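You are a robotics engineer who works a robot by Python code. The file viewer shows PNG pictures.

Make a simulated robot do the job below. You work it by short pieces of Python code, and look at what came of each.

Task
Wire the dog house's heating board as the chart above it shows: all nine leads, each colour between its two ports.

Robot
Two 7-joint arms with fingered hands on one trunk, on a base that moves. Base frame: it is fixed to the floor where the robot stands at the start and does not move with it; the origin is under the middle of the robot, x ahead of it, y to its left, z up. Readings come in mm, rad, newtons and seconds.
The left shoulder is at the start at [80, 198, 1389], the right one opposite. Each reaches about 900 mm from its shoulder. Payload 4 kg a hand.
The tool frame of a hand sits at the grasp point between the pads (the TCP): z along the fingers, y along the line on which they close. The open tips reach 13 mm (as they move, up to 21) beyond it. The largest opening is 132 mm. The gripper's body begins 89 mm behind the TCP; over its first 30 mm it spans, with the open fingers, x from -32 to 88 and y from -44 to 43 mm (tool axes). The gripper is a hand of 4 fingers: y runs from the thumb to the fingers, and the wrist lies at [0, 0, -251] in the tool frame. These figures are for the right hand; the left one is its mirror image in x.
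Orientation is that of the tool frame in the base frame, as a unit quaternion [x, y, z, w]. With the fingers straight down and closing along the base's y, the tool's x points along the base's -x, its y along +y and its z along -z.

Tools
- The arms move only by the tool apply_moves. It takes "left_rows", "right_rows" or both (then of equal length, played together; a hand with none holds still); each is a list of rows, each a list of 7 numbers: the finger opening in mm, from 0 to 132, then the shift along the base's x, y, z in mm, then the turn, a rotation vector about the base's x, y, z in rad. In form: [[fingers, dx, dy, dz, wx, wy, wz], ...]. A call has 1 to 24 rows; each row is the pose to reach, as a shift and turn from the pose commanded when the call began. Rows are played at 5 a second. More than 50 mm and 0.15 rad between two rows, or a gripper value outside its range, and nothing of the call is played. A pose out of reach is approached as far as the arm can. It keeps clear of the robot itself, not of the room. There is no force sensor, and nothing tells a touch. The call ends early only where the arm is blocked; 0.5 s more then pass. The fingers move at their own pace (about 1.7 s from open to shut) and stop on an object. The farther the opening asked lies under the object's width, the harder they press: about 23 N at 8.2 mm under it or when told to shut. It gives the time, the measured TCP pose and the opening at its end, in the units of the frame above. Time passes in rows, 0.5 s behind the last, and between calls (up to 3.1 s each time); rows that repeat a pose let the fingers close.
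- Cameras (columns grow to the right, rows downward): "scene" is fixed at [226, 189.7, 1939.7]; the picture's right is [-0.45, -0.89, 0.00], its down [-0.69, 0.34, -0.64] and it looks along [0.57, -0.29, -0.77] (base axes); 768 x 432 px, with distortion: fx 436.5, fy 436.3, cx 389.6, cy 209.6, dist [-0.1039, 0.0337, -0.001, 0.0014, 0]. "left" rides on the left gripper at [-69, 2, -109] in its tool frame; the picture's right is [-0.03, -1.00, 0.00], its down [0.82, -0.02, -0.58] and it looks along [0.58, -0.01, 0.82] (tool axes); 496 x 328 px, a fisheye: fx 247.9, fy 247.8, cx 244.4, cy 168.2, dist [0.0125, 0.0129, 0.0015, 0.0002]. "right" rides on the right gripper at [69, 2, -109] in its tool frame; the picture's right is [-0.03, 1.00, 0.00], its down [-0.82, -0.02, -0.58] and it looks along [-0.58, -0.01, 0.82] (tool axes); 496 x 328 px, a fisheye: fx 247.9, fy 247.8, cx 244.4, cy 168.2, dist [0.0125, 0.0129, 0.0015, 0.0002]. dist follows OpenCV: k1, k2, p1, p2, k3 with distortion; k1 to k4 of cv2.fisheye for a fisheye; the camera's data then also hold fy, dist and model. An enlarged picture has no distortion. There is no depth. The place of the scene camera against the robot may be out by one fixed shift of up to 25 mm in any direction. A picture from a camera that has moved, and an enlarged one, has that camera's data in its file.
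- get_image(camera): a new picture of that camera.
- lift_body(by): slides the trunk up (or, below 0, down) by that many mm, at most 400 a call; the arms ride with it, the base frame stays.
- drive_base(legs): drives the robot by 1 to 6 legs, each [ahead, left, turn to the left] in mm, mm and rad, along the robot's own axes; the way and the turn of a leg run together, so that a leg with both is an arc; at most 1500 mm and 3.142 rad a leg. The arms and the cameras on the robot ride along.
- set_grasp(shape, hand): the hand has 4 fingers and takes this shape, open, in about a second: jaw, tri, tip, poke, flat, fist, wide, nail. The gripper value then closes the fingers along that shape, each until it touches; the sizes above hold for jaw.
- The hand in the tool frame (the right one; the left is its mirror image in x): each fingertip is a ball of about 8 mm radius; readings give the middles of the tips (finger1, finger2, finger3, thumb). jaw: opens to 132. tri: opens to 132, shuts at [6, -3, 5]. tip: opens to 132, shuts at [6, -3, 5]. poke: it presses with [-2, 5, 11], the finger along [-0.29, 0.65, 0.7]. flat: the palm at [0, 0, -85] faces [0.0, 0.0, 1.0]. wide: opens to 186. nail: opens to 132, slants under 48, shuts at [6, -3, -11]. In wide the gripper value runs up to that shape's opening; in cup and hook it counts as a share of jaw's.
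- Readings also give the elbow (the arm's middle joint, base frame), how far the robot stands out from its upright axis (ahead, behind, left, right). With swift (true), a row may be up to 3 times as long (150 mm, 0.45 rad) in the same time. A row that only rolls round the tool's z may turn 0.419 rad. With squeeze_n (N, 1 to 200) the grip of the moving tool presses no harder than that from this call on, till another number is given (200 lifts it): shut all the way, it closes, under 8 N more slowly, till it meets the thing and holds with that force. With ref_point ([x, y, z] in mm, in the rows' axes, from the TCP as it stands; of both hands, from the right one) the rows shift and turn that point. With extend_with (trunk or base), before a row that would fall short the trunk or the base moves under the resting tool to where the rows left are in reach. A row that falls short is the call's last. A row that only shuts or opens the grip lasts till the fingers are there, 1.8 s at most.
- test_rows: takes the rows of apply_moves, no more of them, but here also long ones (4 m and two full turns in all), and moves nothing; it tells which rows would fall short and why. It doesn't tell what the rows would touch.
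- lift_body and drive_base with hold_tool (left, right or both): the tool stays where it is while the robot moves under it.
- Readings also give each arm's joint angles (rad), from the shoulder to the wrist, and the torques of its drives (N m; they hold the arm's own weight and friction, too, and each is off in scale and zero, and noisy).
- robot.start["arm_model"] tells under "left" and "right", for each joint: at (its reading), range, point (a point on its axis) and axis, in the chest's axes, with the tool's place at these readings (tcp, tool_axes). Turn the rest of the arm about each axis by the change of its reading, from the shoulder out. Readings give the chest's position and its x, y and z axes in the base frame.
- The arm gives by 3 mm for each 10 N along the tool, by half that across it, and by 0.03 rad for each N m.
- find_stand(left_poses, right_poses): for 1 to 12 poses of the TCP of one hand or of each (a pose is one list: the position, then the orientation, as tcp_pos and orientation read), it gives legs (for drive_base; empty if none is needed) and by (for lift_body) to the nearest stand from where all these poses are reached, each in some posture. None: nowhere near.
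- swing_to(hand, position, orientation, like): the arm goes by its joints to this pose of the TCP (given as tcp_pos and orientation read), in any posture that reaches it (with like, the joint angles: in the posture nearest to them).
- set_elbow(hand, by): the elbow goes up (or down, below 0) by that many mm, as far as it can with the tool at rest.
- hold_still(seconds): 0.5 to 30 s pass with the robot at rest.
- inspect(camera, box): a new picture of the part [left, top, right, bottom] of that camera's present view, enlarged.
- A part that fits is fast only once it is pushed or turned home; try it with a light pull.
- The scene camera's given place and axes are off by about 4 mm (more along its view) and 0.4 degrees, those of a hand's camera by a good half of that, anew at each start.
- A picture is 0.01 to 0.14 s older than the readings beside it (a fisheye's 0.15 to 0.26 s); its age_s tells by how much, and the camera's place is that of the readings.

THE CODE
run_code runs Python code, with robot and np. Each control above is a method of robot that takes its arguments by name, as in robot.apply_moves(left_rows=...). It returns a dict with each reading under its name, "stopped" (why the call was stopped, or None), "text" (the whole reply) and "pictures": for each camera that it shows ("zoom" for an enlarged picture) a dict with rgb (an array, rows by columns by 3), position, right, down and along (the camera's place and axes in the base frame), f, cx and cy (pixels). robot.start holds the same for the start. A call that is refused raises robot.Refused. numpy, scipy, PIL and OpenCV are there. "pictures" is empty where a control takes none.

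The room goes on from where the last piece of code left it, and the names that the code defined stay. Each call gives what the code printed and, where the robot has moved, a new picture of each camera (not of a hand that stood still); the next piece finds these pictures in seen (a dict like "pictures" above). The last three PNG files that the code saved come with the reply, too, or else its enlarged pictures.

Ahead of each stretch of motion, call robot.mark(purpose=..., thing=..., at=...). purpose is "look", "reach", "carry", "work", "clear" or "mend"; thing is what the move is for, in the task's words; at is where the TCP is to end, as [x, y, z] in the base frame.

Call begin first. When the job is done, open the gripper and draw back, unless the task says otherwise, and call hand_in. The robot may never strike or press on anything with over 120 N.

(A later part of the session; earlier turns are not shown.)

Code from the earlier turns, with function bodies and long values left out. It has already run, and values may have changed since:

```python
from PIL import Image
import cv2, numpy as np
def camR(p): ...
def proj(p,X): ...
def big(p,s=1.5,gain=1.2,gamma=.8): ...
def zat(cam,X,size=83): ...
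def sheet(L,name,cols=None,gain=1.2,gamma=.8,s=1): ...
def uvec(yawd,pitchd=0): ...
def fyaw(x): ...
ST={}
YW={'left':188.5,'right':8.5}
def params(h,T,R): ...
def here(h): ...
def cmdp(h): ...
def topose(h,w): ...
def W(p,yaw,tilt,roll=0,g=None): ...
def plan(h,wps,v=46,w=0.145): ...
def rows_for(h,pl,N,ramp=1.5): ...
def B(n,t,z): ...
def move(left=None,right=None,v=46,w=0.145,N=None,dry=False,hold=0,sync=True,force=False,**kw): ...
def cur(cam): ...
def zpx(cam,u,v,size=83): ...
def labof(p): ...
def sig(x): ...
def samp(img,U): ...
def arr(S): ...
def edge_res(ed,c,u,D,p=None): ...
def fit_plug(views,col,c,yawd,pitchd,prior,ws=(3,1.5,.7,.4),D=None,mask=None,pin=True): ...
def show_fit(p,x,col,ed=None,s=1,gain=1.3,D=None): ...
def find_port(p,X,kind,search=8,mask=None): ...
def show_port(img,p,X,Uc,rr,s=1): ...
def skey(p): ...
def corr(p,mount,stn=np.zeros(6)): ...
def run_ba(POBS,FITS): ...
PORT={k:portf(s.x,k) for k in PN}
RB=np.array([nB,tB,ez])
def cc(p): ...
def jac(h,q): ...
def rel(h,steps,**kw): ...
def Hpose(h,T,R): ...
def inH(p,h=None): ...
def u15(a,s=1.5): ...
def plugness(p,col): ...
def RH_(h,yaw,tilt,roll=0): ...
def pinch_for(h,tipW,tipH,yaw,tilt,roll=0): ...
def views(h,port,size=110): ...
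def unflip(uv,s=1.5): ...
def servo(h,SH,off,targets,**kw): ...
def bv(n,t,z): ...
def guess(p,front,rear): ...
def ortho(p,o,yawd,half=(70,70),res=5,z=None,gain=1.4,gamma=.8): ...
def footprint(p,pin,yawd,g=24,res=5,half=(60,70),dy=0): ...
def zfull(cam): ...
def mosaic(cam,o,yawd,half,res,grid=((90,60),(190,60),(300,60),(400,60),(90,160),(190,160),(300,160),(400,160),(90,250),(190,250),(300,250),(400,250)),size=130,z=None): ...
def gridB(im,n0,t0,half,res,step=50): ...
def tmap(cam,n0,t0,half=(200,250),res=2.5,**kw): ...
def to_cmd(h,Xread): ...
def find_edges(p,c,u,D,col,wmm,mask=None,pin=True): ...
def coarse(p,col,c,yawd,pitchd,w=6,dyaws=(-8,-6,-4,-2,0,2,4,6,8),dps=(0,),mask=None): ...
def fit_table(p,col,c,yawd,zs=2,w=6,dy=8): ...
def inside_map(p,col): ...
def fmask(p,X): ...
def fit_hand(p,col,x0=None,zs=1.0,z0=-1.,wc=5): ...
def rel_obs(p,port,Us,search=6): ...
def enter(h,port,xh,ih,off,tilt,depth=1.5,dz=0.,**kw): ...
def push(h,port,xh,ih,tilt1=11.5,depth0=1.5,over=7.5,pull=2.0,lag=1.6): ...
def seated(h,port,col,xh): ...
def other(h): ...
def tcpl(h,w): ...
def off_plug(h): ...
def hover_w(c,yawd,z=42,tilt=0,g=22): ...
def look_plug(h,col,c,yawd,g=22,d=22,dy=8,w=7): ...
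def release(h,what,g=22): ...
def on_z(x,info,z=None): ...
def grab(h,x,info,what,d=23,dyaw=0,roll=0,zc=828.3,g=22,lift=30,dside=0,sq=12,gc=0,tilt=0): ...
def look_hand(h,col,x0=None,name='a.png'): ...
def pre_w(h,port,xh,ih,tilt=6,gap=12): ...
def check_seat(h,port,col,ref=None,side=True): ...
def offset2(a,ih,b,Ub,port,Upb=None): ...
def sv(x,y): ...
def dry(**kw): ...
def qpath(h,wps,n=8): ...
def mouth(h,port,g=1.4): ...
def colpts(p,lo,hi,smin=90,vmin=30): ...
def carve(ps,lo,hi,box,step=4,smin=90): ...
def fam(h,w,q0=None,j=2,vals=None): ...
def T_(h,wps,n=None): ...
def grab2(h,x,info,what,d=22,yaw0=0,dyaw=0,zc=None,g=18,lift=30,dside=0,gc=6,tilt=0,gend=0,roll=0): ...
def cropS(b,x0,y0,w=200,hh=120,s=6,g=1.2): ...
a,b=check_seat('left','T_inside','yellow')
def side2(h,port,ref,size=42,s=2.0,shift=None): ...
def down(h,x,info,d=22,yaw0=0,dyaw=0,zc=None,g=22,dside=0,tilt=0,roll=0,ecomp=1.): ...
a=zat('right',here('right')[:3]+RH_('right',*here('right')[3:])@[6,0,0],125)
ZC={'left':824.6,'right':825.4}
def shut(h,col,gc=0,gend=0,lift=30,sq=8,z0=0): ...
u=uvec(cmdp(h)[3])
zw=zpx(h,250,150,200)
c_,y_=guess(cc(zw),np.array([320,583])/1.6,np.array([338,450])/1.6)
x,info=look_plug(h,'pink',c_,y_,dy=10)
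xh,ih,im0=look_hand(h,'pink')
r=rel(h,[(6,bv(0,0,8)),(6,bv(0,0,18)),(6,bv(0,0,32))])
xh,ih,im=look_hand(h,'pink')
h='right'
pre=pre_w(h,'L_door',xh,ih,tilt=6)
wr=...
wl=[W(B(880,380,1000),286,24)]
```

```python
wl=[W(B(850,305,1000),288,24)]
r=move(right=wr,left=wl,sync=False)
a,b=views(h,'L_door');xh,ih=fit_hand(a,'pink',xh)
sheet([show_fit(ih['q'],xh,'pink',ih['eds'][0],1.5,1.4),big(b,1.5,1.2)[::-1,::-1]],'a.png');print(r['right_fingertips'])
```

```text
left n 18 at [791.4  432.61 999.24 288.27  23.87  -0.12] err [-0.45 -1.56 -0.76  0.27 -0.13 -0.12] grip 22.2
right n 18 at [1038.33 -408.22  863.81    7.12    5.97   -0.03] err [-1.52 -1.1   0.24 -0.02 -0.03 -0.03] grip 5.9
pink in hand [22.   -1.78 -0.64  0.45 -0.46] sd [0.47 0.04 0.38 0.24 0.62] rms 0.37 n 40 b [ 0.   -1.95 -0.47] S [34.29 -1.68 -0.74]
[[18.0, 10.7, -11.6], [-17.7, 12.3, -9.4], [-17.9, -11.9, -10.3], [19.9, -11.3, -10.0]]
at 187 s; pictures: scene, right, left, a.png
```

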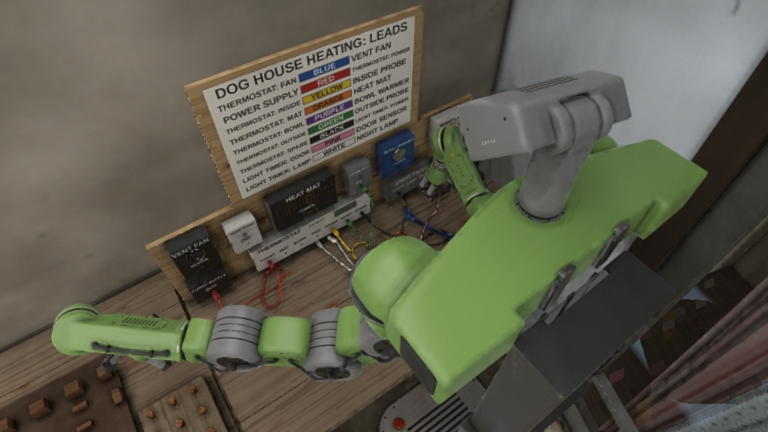

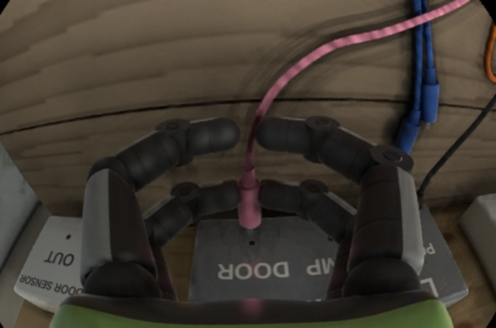

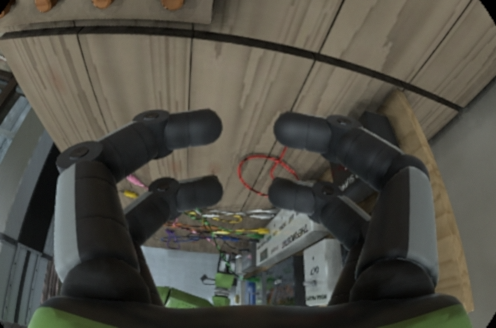

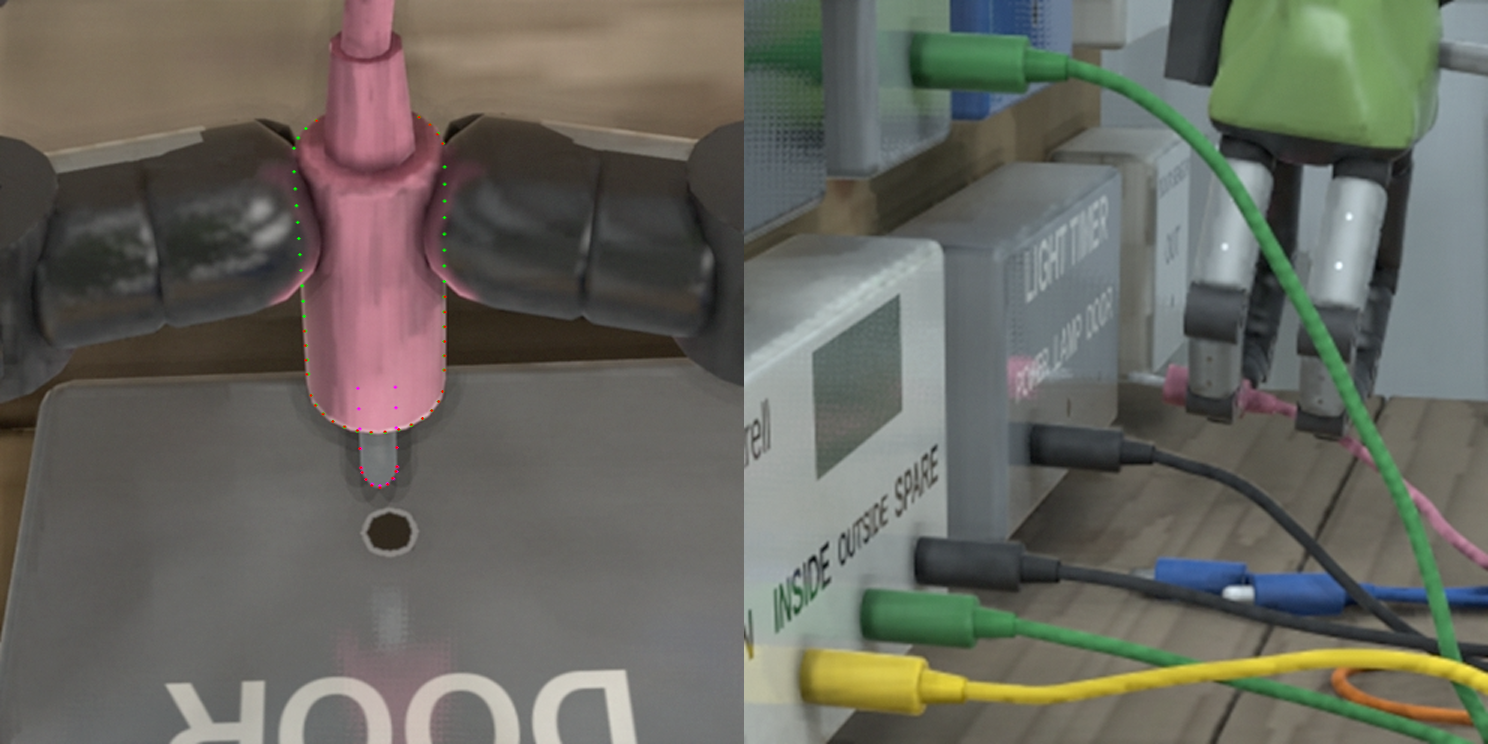

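```python
Image.fromarray(cropS(b,1020,340,w=200,hh=110,s=7)).save('a.png')
q=cc(b);print([ (np.array([744+744,744])-1-((proj(q,PORT[p_])+.5)*1.5-.5)) for p_ in('L_door','L_lamp','L_power')])
mono=offset2(a,ih,None,None,'L_door')
```

```text
[array([1099.37,  383.06]), array([1068.06,  415.75]), array([1033.42,  451.93])]
own port r 2.24 e 0.031 cam shift [-0.29  1.1  -0.52] mono [-14.4   -0.5    1.76]
at 187 s; pictures: a.png
```

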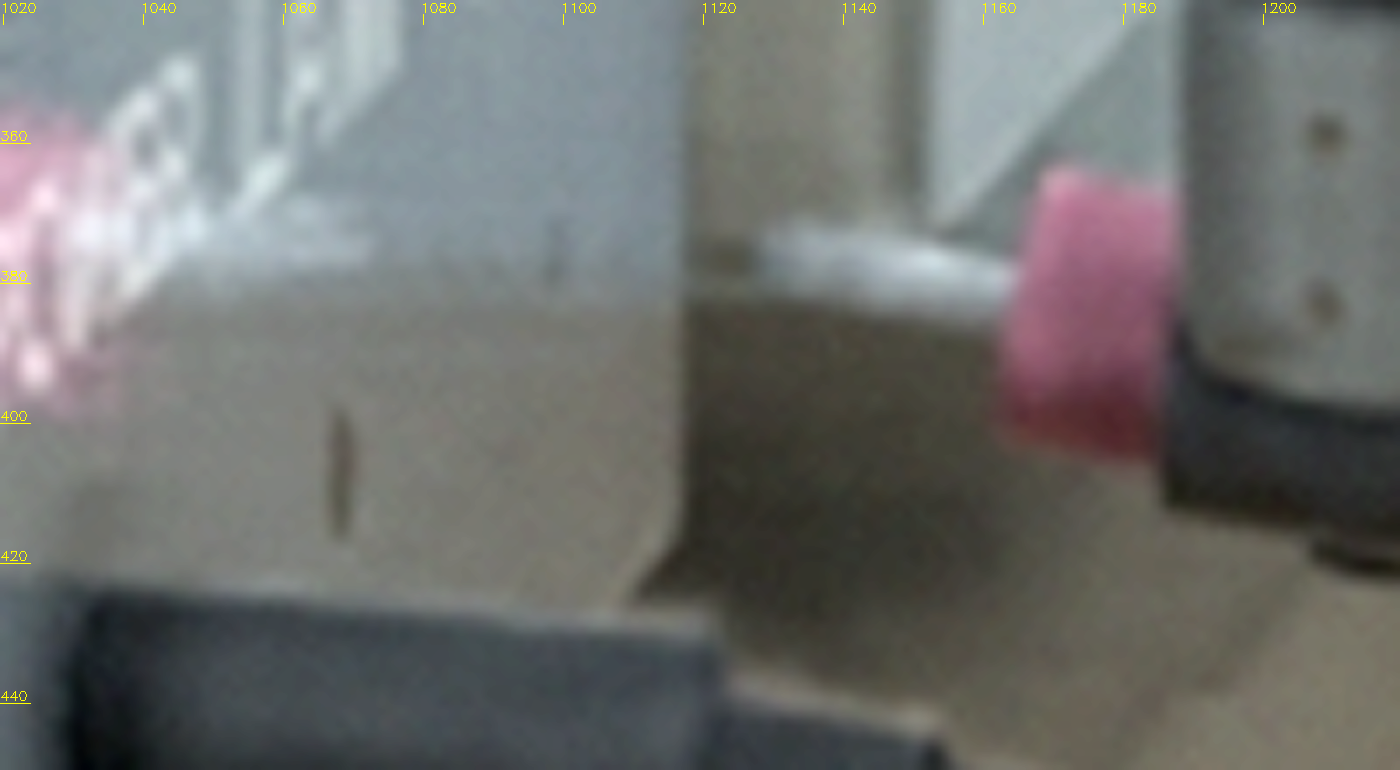

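```python
off=offset2(a,ih,b,sv(1132,376.2),'L_door',sv(1099,375))
r=enter('right','L_door',xh,ih,off,6,depth=2.5)
a,b=mouth('right','L_door')
```

```text
own port r 2.24 e 0.031 cam shift [-0.29  1.1  -0.52] mono [-14.4   -0.5    1.76]
side port r 1.85 e 0.126 cam shift [-0.28  0.42 -2.49] two views [-11.49  -0.57   0.01] [0.17, 0.17]
right at [1052.54 -407.13  863.15    8.16    5.75    0.05] err [-1.11 -1.92 -0.41 -0.39 -0.25  0.05] grip 5.9 tq [0.81, 17.83, 15.89, 8.83, 0.16, -0.48, 0.02]
at 188 s; pictures: scene, right, a.png
```

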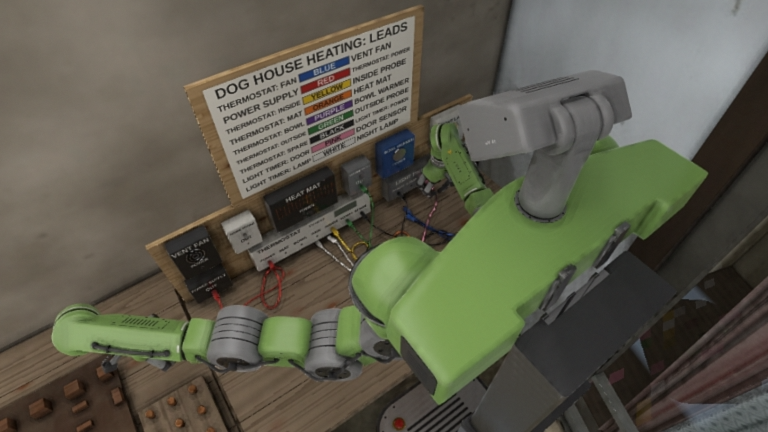

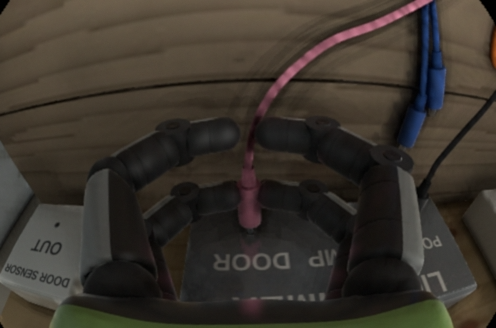

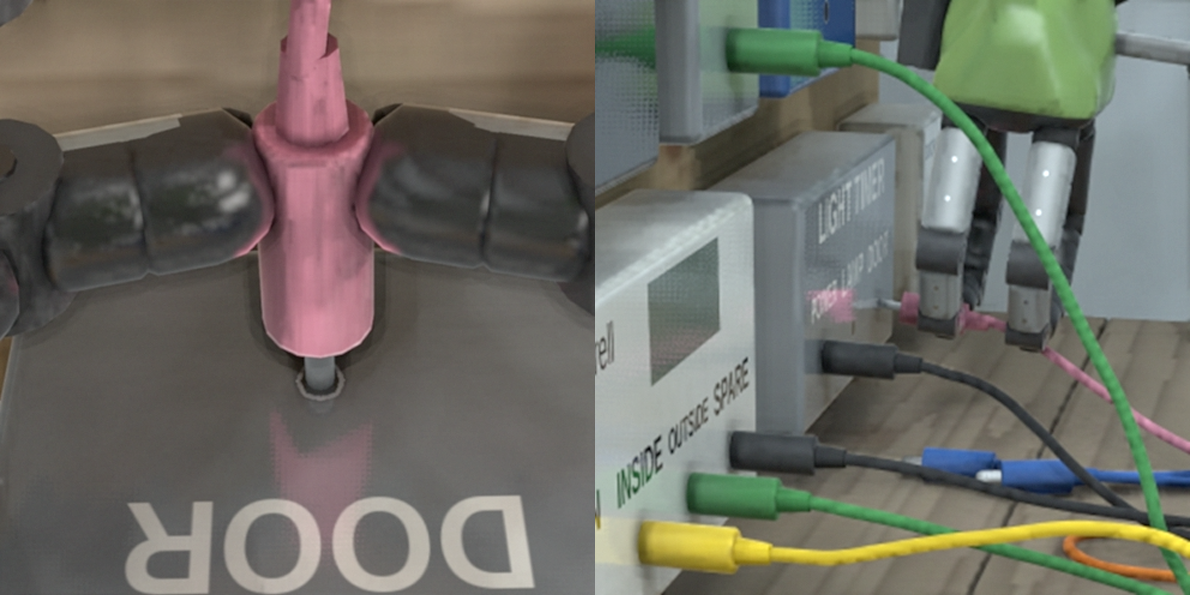

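```python
r=push('right','L_door',xh,ih,tilt1=10,depth0=2.5,over=9,pull=1.5)
def seatview(h,port,ref,size=30,s=2.0):
    cur(h);a=zat(h,here(h)[:3]+RH_(h,*here(h)[3:])@[16,0,0],110)
    im=side2(h,port,ref,size,4);im=im[im.shape[0]//4:-im.shape[0]//4,im.shape[1]//4:-im.shape[1]//4]
    sheet([big(a,1.6,1.4),np.ascontiguousarray(im)],'a.png');print(ST[h+'_fingertips']);return a
a=seatview('right','L_door','L_power')
```

```text
right at [1065.88 -404.8   868.      8.76    9.79    0.06] err [ 4.03 -0.89  1.13  0.21 -0.21  0.06] grip 5.4 tq [1.41, 11.4, 12.28, 6.62, -0.38, 0.55, 0.06]
[[18.0, 10.7, -11.6], [-17.6, 10.3, -9.5], [-18.1, -11.6, -10.9], [19.9, -11.3, -10.0]]
at 191 s; pictures: scene, right, a.png
```

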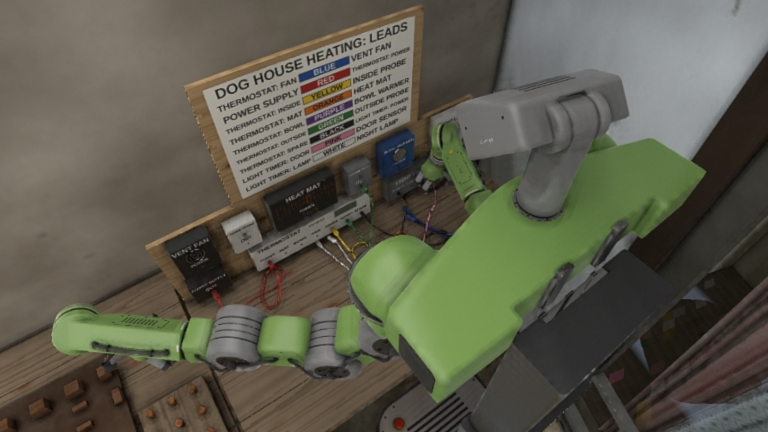

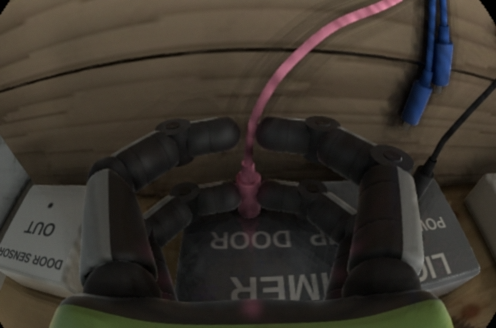

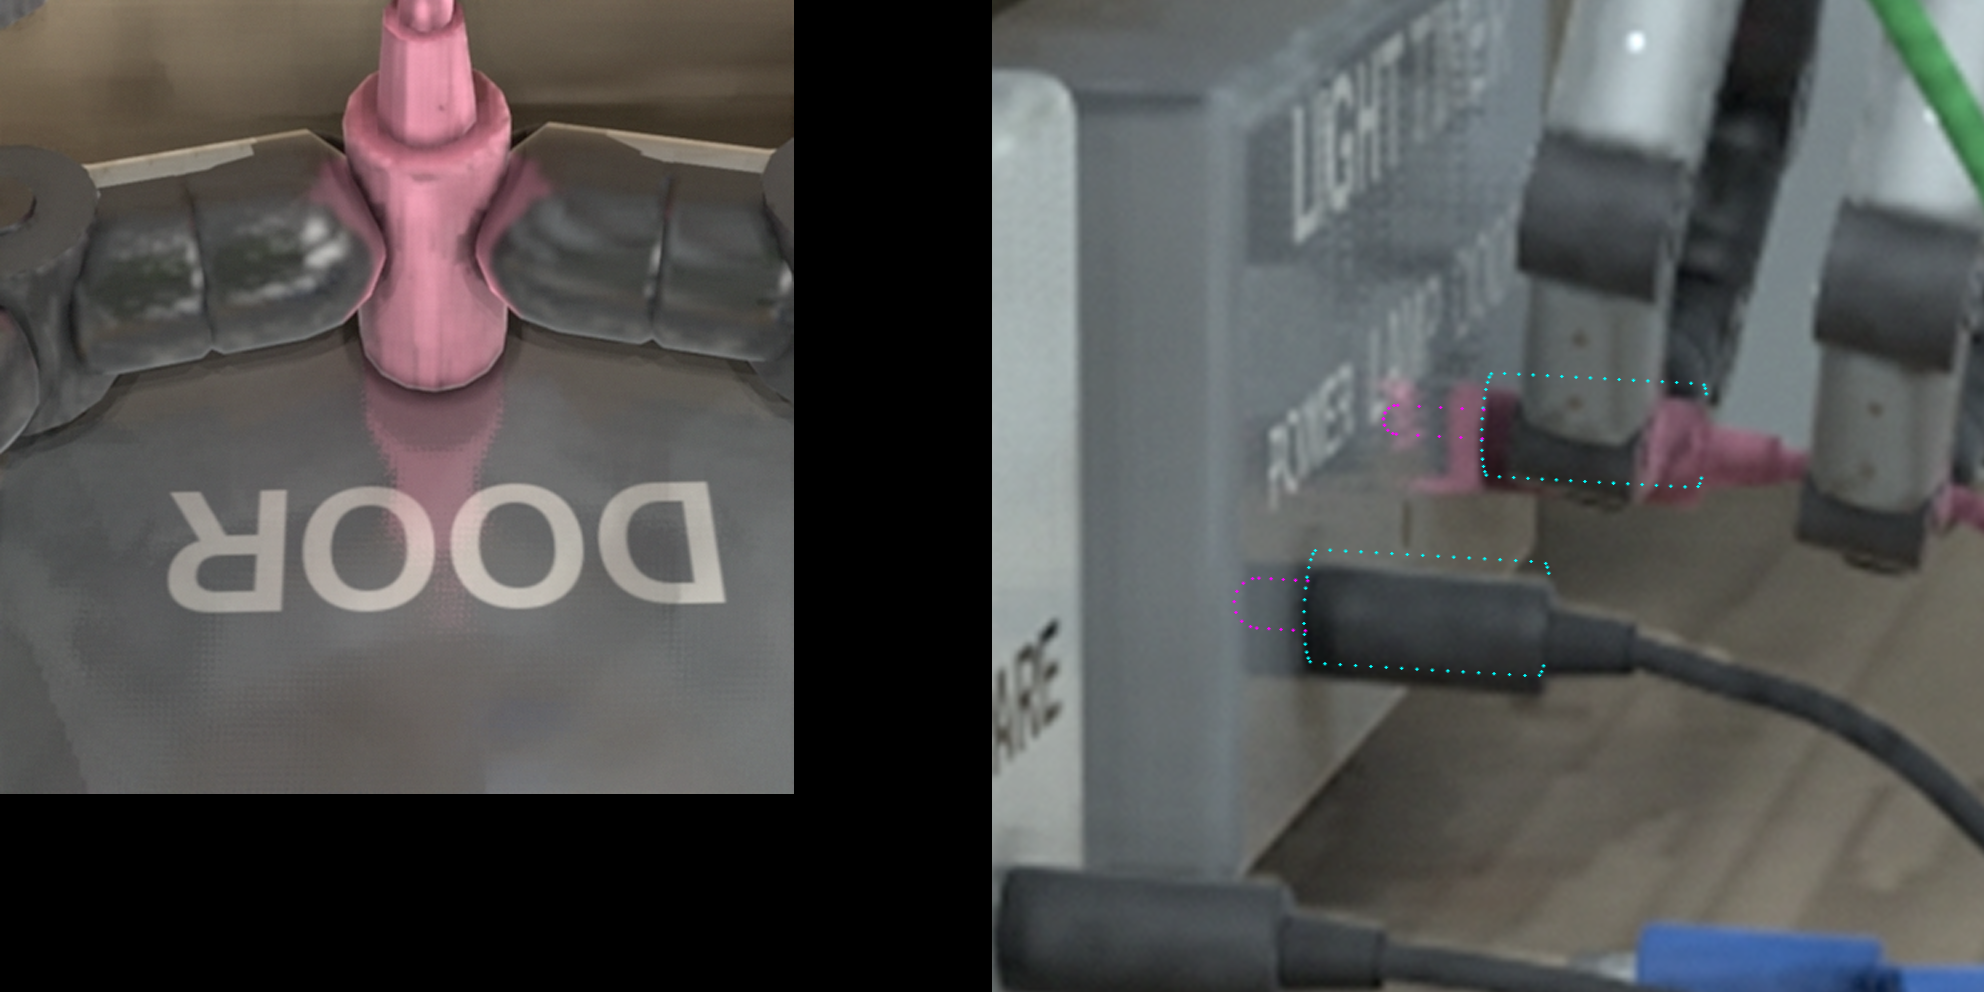

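```python
cur('left');cur('scene')
Image.fromarray(tmap('left',740,-170,(200,230),3.2,grid=((135,181),(150,215),(190,225),(230,225),(160,250),(210,250)),size=62)).save('a.png')
sheet([big(zpx('left',150,200,75),1.8,1.4)[::-1,::-1],big(zpx('scene',350,350,72),1.8,1.4)],'b.png')
```

```text
at 191 s; pictures: a.png
```

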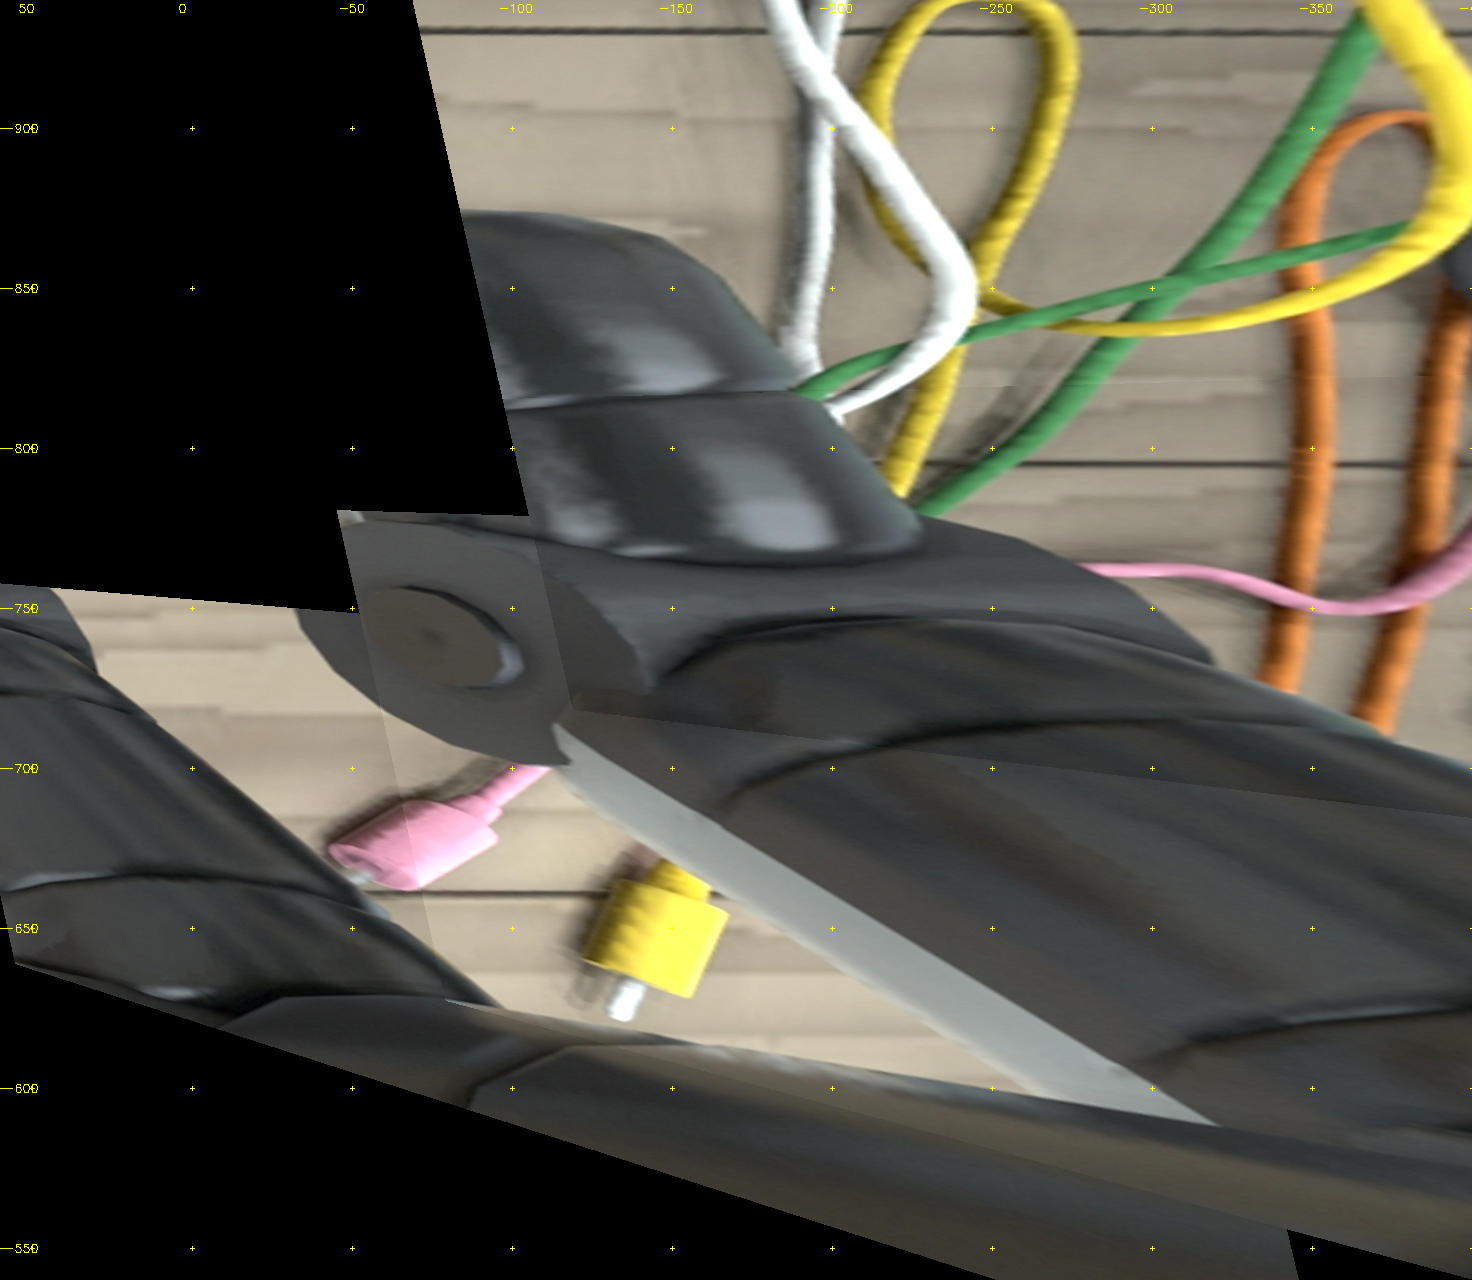

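```python
zq=zpx('left',137,181,40);x0_,i0_=fit_table(zq,'pink',B(671,-48,0),125,w=12,dy=14);cP=on_z(x0_,i0_);print(RB@cP)
h='right'
release(h,'pink plug')
c0=cmdp(h);hw=hover_w(cP,x0_[3],z=42)
wr=[W(c0[:3]+bv(-7,0,22),c0[3],c0[4]),W(B(905,-535,925),25,6),W(B(800,-390,920),65,0),W(B(740,-220,888),103,0),hw]
robot.mark(purpose='reach',thing='pink plug',at=tcpl(h,np.r_[cP-22*uvec(x0_[3]),x0_[3],0,0]))
r=move(right=wr,sync=False)
x,info=look_plug(h,'pink',cP,x0_[3],w=10,dy=12)
```

```text
pink fit [670.72  54.99 825.37 130.18  -0.5 ] rms 1.09 n 49 score 0.37 sd [0.67 3.25 1.56]
[672.19 -47.25 827.  ]
right at [1062.63 -405.6   866.97    8.41    9.67    0.09] err [-1.2  -2.    0.1  -0.13 -0.33  0.09] grip 20.5 tq [0.78, 15.15, 15.25, 8.35, 0.05, -0.11, 0.0]
right n 18 at [688.85  33.44 871.06 130.2   -0.46   0.17] err [-1.81 -2.08  0.86  0.02 -0.46  0.17] grip 21.1
pink fit [671.8   60.26 829.25 129.21  -1.1 ] rms 0.39 n 55 score 0.41 sd [0.32 0.4  0.57]
at 196 s; pictures: scene, right, a.png
```

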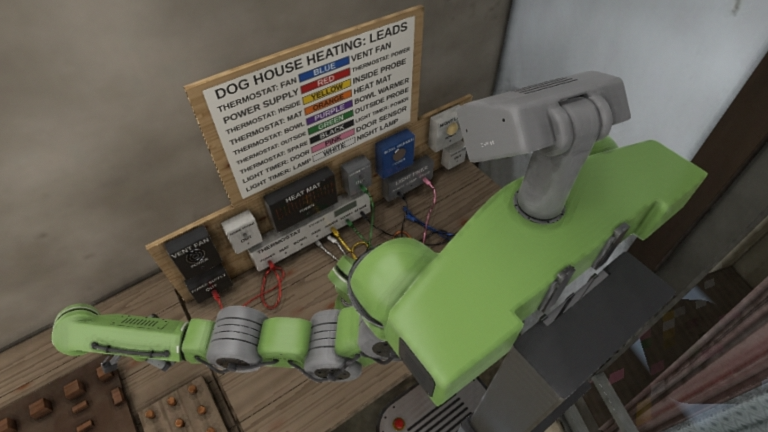

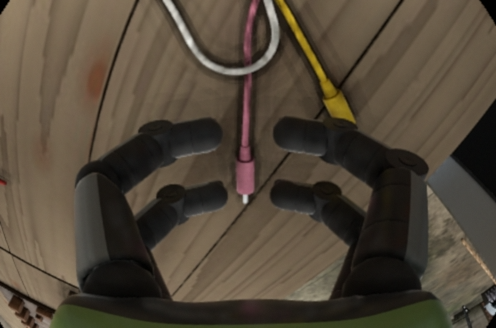

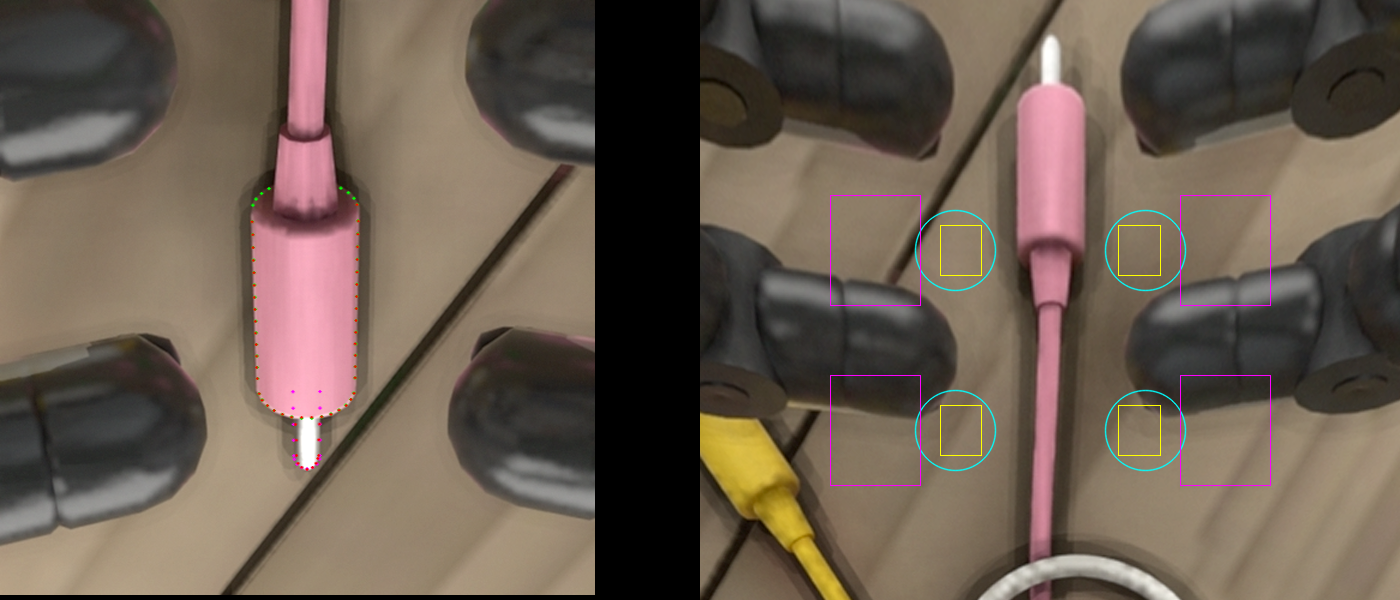

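```python
zy=zpx('right',338,105,110)
c_,y_=B(634,-131,0),160
xy2,iy2=fit_table(zy,'yellow',c_,y_,w=10,dy=10);print(RB@xy2[:3])
sheet([show_fit(iy2['q'],xy2,'yellow',iy2['eds'][0],1.3,1.4),big(zpx('right',270,40,130),1.3,1.3)],'a.png')
hw=hover_w(B(634,-131,0),160,z=40)
wl=[W(B(830,160,935),262,10),W(B(775,5,874),217,0),W(B(720,-100,868),180,0),hw]
wr=[W(B(740,-220,890),112,0),W(B(815,-390,935),96,12),W(B(890,-450,990),88,27)]
dry(left=wl,right=wr)
```

```text
yellow fit [651.11 -23.02 829.97 163.83  -0.95] rms 0.49 n 30 score 0.22 sd [0.46 0.14 1.02]
[ 639.5  -124.56  829.97]
18 every row is in reach
at 196 s; pictures: scene, a.png
```

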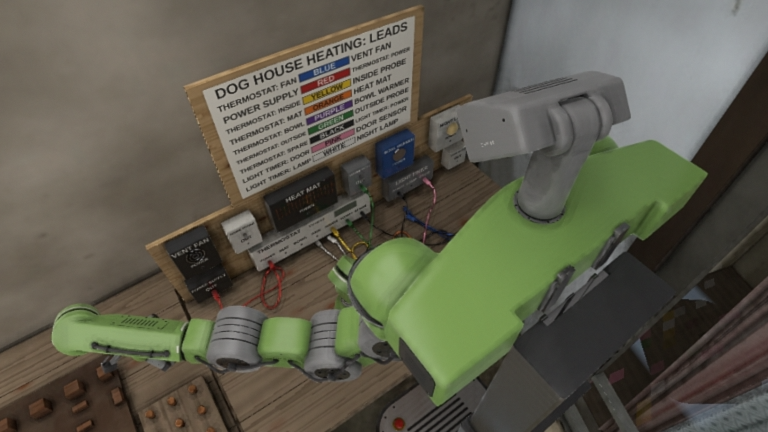

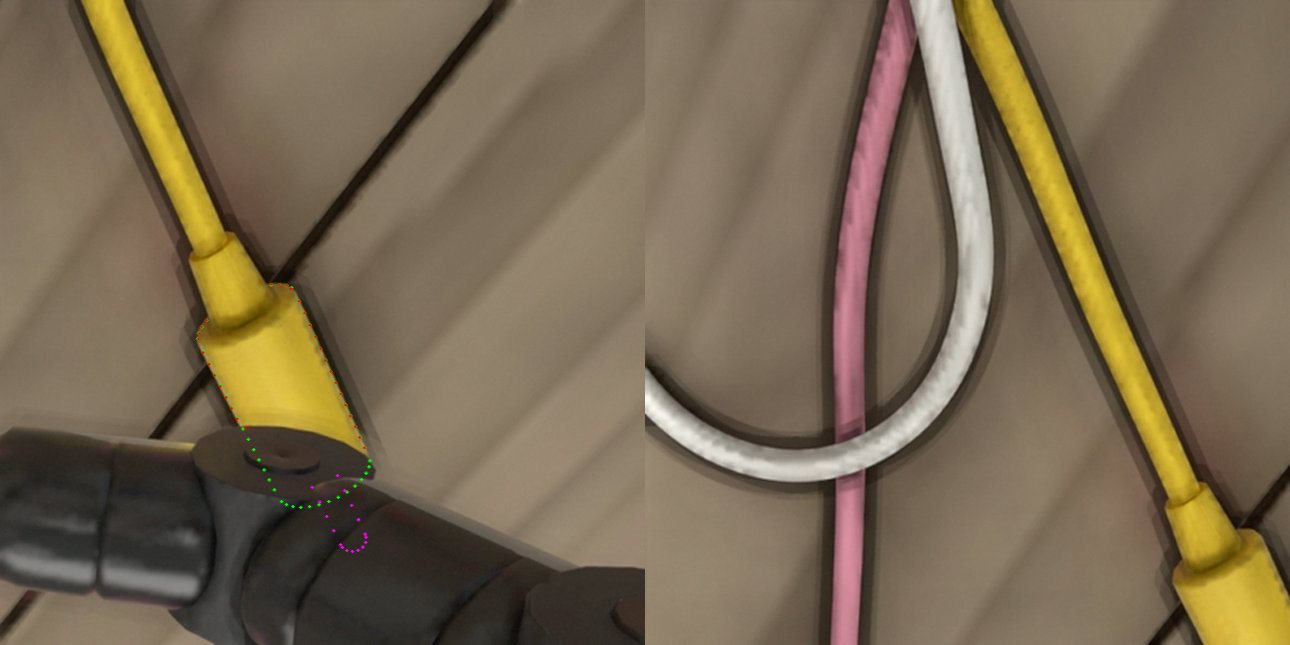

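```python
cY=on_z(xy2,iy2);hw=hover_w(cY,xy2[3],z=38)
wl=[W(B(835,160,925),262,10),W(B(785,10,872),220,0),W(B(730,-100,866),183,0),hw]
up=lambda ws,dz:[W(w[0][:3]+[0,0,dz],*w[0][3:5]) for w in ws]
dry(left=up(wl,28),right=up(wr,10))
robot.mark(purpose='reach',thing='yellow plug',at=tcpl('left',np.r_[cY-22*uvec(xy2[3]),xy2[3],0,0]))
r=move(left=wl,right=wr,sync=False)
x,info=look_plug('left','yellow',cY,xy2[3],w=8,dy=10)
```

```text
17 left hand would fall short: row 11 (row 11: the arm would meet the robot's body; short by 26.0 mm and 0.122 rad; no clear posture reaches the last pose from here; it does with the base 71.0 mm ahead and -71.0 to the left; it does with the tool turned by [-0.14, -0.506, 0.0] rad about the base axes; with extend_with the robot loo
left n 17 at [677.25 -33.29 867.47 163.9    0.21   0.15] err [-0.67 -2.09  1.27  0.07  0.21  0.15] grip 22.2
right n 17 at [ 949.28 -306.35  990.21   88.19   26.66    0.1 ] err [-0.14 -1.06  0.21  0.19 -0.34  0.1 ] grip 21.1
yellow fit [650.76 -23.81 828.01 163.76  -1.64] rms 0.29 n 60 score 0.43 sd [0.32 0.1  0.36]
at 201 s; pictures: scene, right, left, a.png
```

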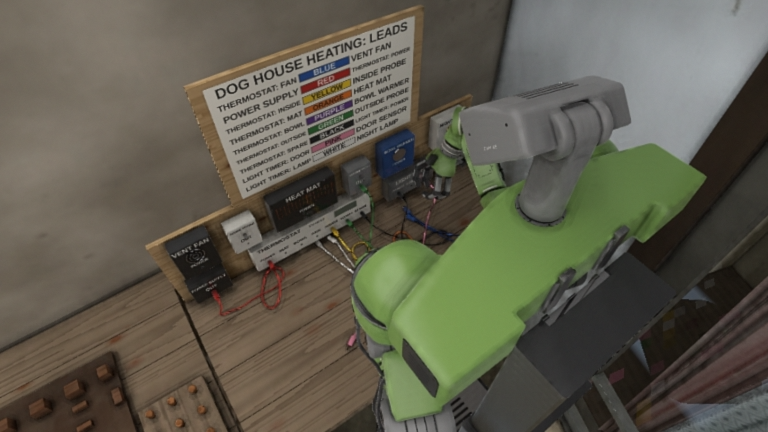

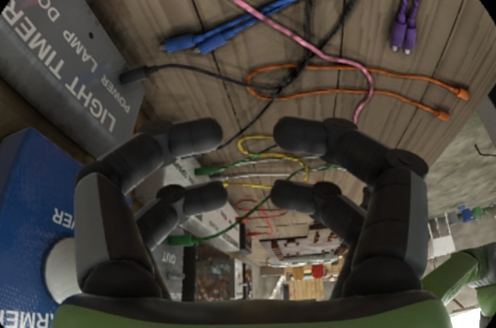

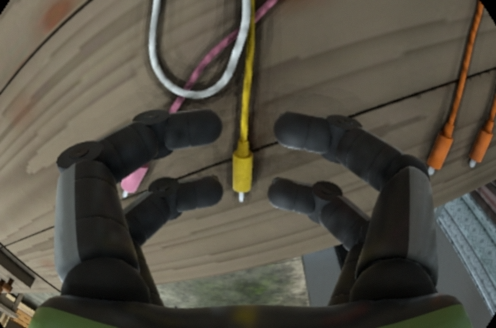

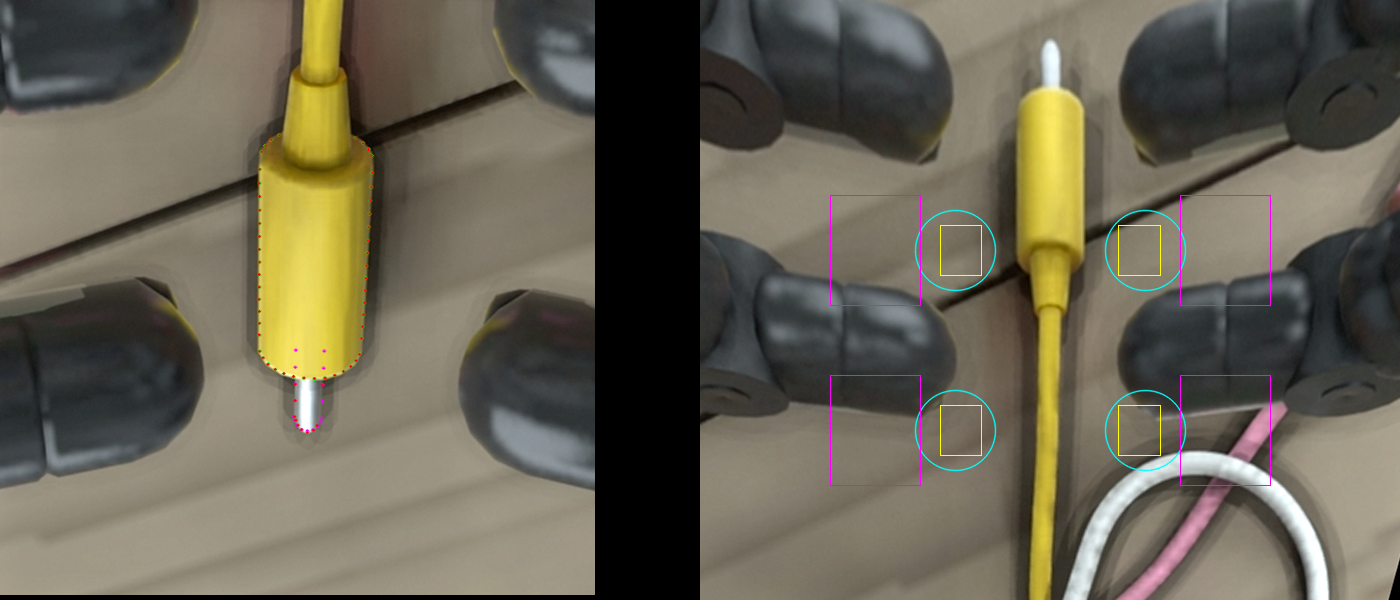

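```python
def pick(h,col,x,info,lift=32,show=True,**kw):
    """down to the table, close to 6 mm (rear pair stays off the cord), lift"""
    d=kw.get('d',22);yaw0=kw.get('yaw0',0);dyaw=kw.get('dyaw',0);g=kw.get('g',22);dside=kw.get('dside',0);tilt=kw.get('tilt',0);roll=kw.get('roll',0);fw=kw.get('fw',0);gc=kw.get('gc',6)
    c=on_z(x,info,kw.get('za'));u=uvec(x[3]);e=(here(h)-cmdp(h))*.6;pc=c-d*u+dside*uvec(x[3]+90)-e[:3];pc[2]=kw.get('zc',ZC[h]);yw=x[3]+dyaw-e[3];yw+=360*np.round((YW[h]-yw)/360)
    robot.mark(purpose='reach',thing=col+' plug',at=tcpl(h,np.r_[pc,yw,tilt,roll]))
    c0=cmdp(h);D=pc-c0[:3];A=np.array([yw,tilt,roll])-c0[3:];Y=np.array([yaw0,0,0]);F=fw*u;n=max(1,int(np.ceil((-D[2]-14)/16)),int(np.ceil(np.linalg.norm(A+Y)/7)))
    st=[(g,np.r_[(D+F)[:2]*min(1,(i+1)/n*1.15),(D[2]+14)*(i+1)/n],(A+Y)*min(1,(i+1)/n*1.15)) for i in range(n)]+[(g,D+F+[0,0,5],A+Y),(g,D+F/2+([0,0,1] if (yaw0 or fw) else 0),A+Y/2),(g,D,A),(gc,D,A),(gc,D,A)]
    st+=[(gc,D+[0,0,z],A) for z in(8,18,32,48) if z<=lift]
    r=rel(h,st,squeeze_n=12);print('tips',r[h+'_fingertips'])
    xh,ih,im=look_hand(h,col);sheet([im,big(zpx(h,250,130,260),1.3,1.4)],'a.png');return xh,ih
xh,ih=pick('left','yellow',x,info,d=22,g=20,fw=5,yaw0=4)
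```

```text
left at [671.73 -30.47 856.73 163.9    0.08   0.24] err [ 0.25 -1.98  0.13  0.19  0.08  0.24] grip 5.7 tq [-1.18, 0.64, 9.0, 5.57, -0.18, 0.25, 0.01]
tips [[-18.7, 6.5, -12.3], [18.2, 11.4, -10.9], [18.0, -11.9, -10.4], [-18.3, -9.7, -12.8]]
yellow in hand [23.8  -0.96 -1.23 -0.69 -3.56] sd [0.48 0.05 0.4  0.36 0.62] rms 0.31 n 36 b [ 0.   -0.67  0.25] S [36.07 -1.1  -2.  ]
at 204 s; pictures: scene, left, a.png
```

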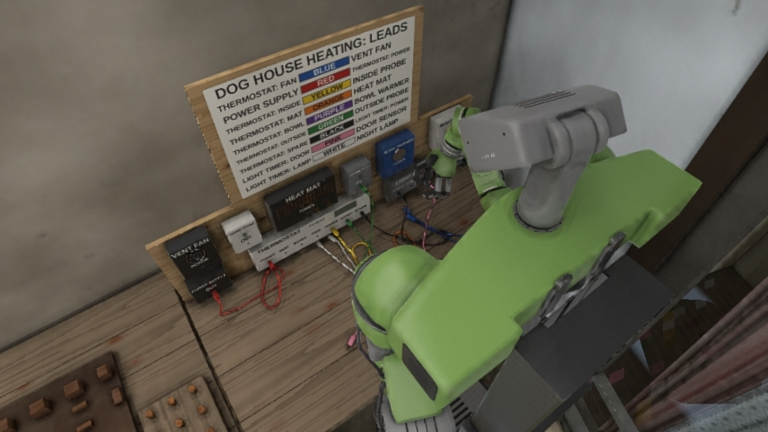

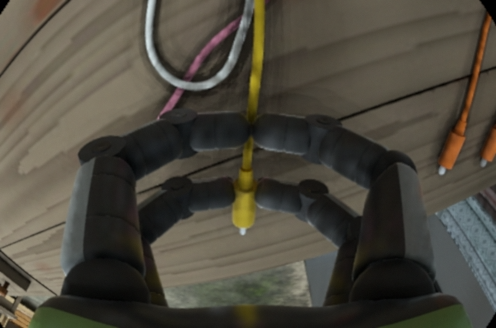

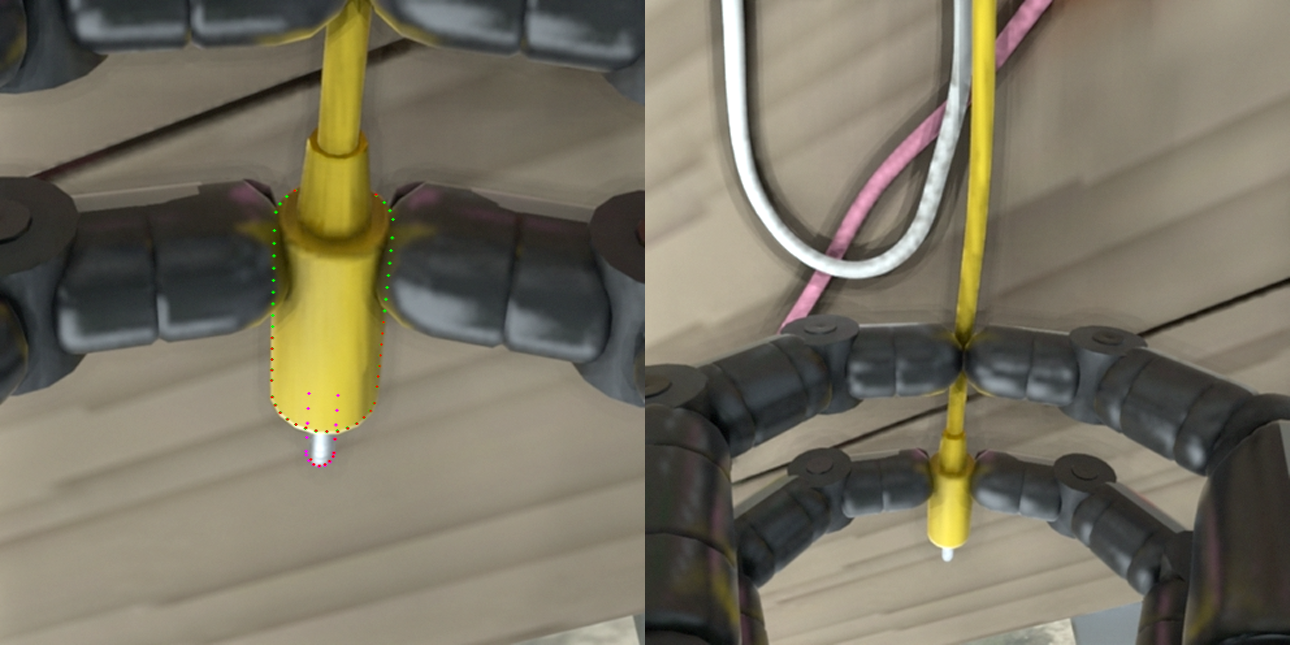

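```python
h='left'
pre=pre_w(h,'inside',xh,ih,tilt=2);print(pre,RB@pre[:3])
w1=[W(B(680,-175,876),200,0),W(B(745,-175,912),250,0),W(B(810,-85,955),298,0)]
print(T_(h,w1),'|',T_(h,up(w1,25)))
robot.mark(purpose='carry',thing='yellow plug',at=tcpl(h,pre))
r=move(left=w1,sync=False);print(r['left_fingertips'])
if not r.get('stopped') and abs(r['left_fingertips'][1][1]-r['left_fingertips'][2][1])>20:
    r=move(left=[W(B(850,30,990),335,0),W(B(895,85,1002),358,1),W(pre[:3]+bv(-20,6,6),pre[3],2),(pre,None)],sync=False)
a,b=views(h,'inside');xh,ih=fit_hand(a,'yellow',xh);print(r['left_fingertips'])
sheet([show_fit(ih['q'],xh,'yellow',ih['eds'][0],1.5,1.4),big(b,1.5,1.2)[::-1,::-1]],'a.png')
```

```text
[941.94 201.29 986.72 369.68   2.     0.  ] [961.82  51.52 986.72]
every row is in reach | every row is in reach
left n 18 at [813.3   41.75 955.22 298.15   0.06  -0.1 ] err [-0.02 -0.96  0.22  0.15  0.06 -0.1 ] grip 6.5
[[-18.4, 11.7, -11.3], [18.2, 11.4, -10.9], [18.3, -12.0, -9.7], [-17.1, -10.4, -11.3]]
left n 11 at [941.31 201.75 986.64 369.76   1.74   0.2 ] err [-0.63  0.47 -0.08  0.08 -0.26  0.2 ] grip 6.1
yellow in hand [26.39 -1.77 -1.38 -1.14  1.02] sd [0.53 0.05 0.44 0.34 0.6 ] rms 0.69 n 40 b [ 0.   -1.24 -1.85] S [38.68 -2.01 -1.16]
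[[-18.4, 11.7, -11.3], [18.2, 11.4, -10.9], [18.3, -10.9, -11.1], [-17.1, -10.4, -11.3]]
at 211 s; pictures: scene, left, a.png
```

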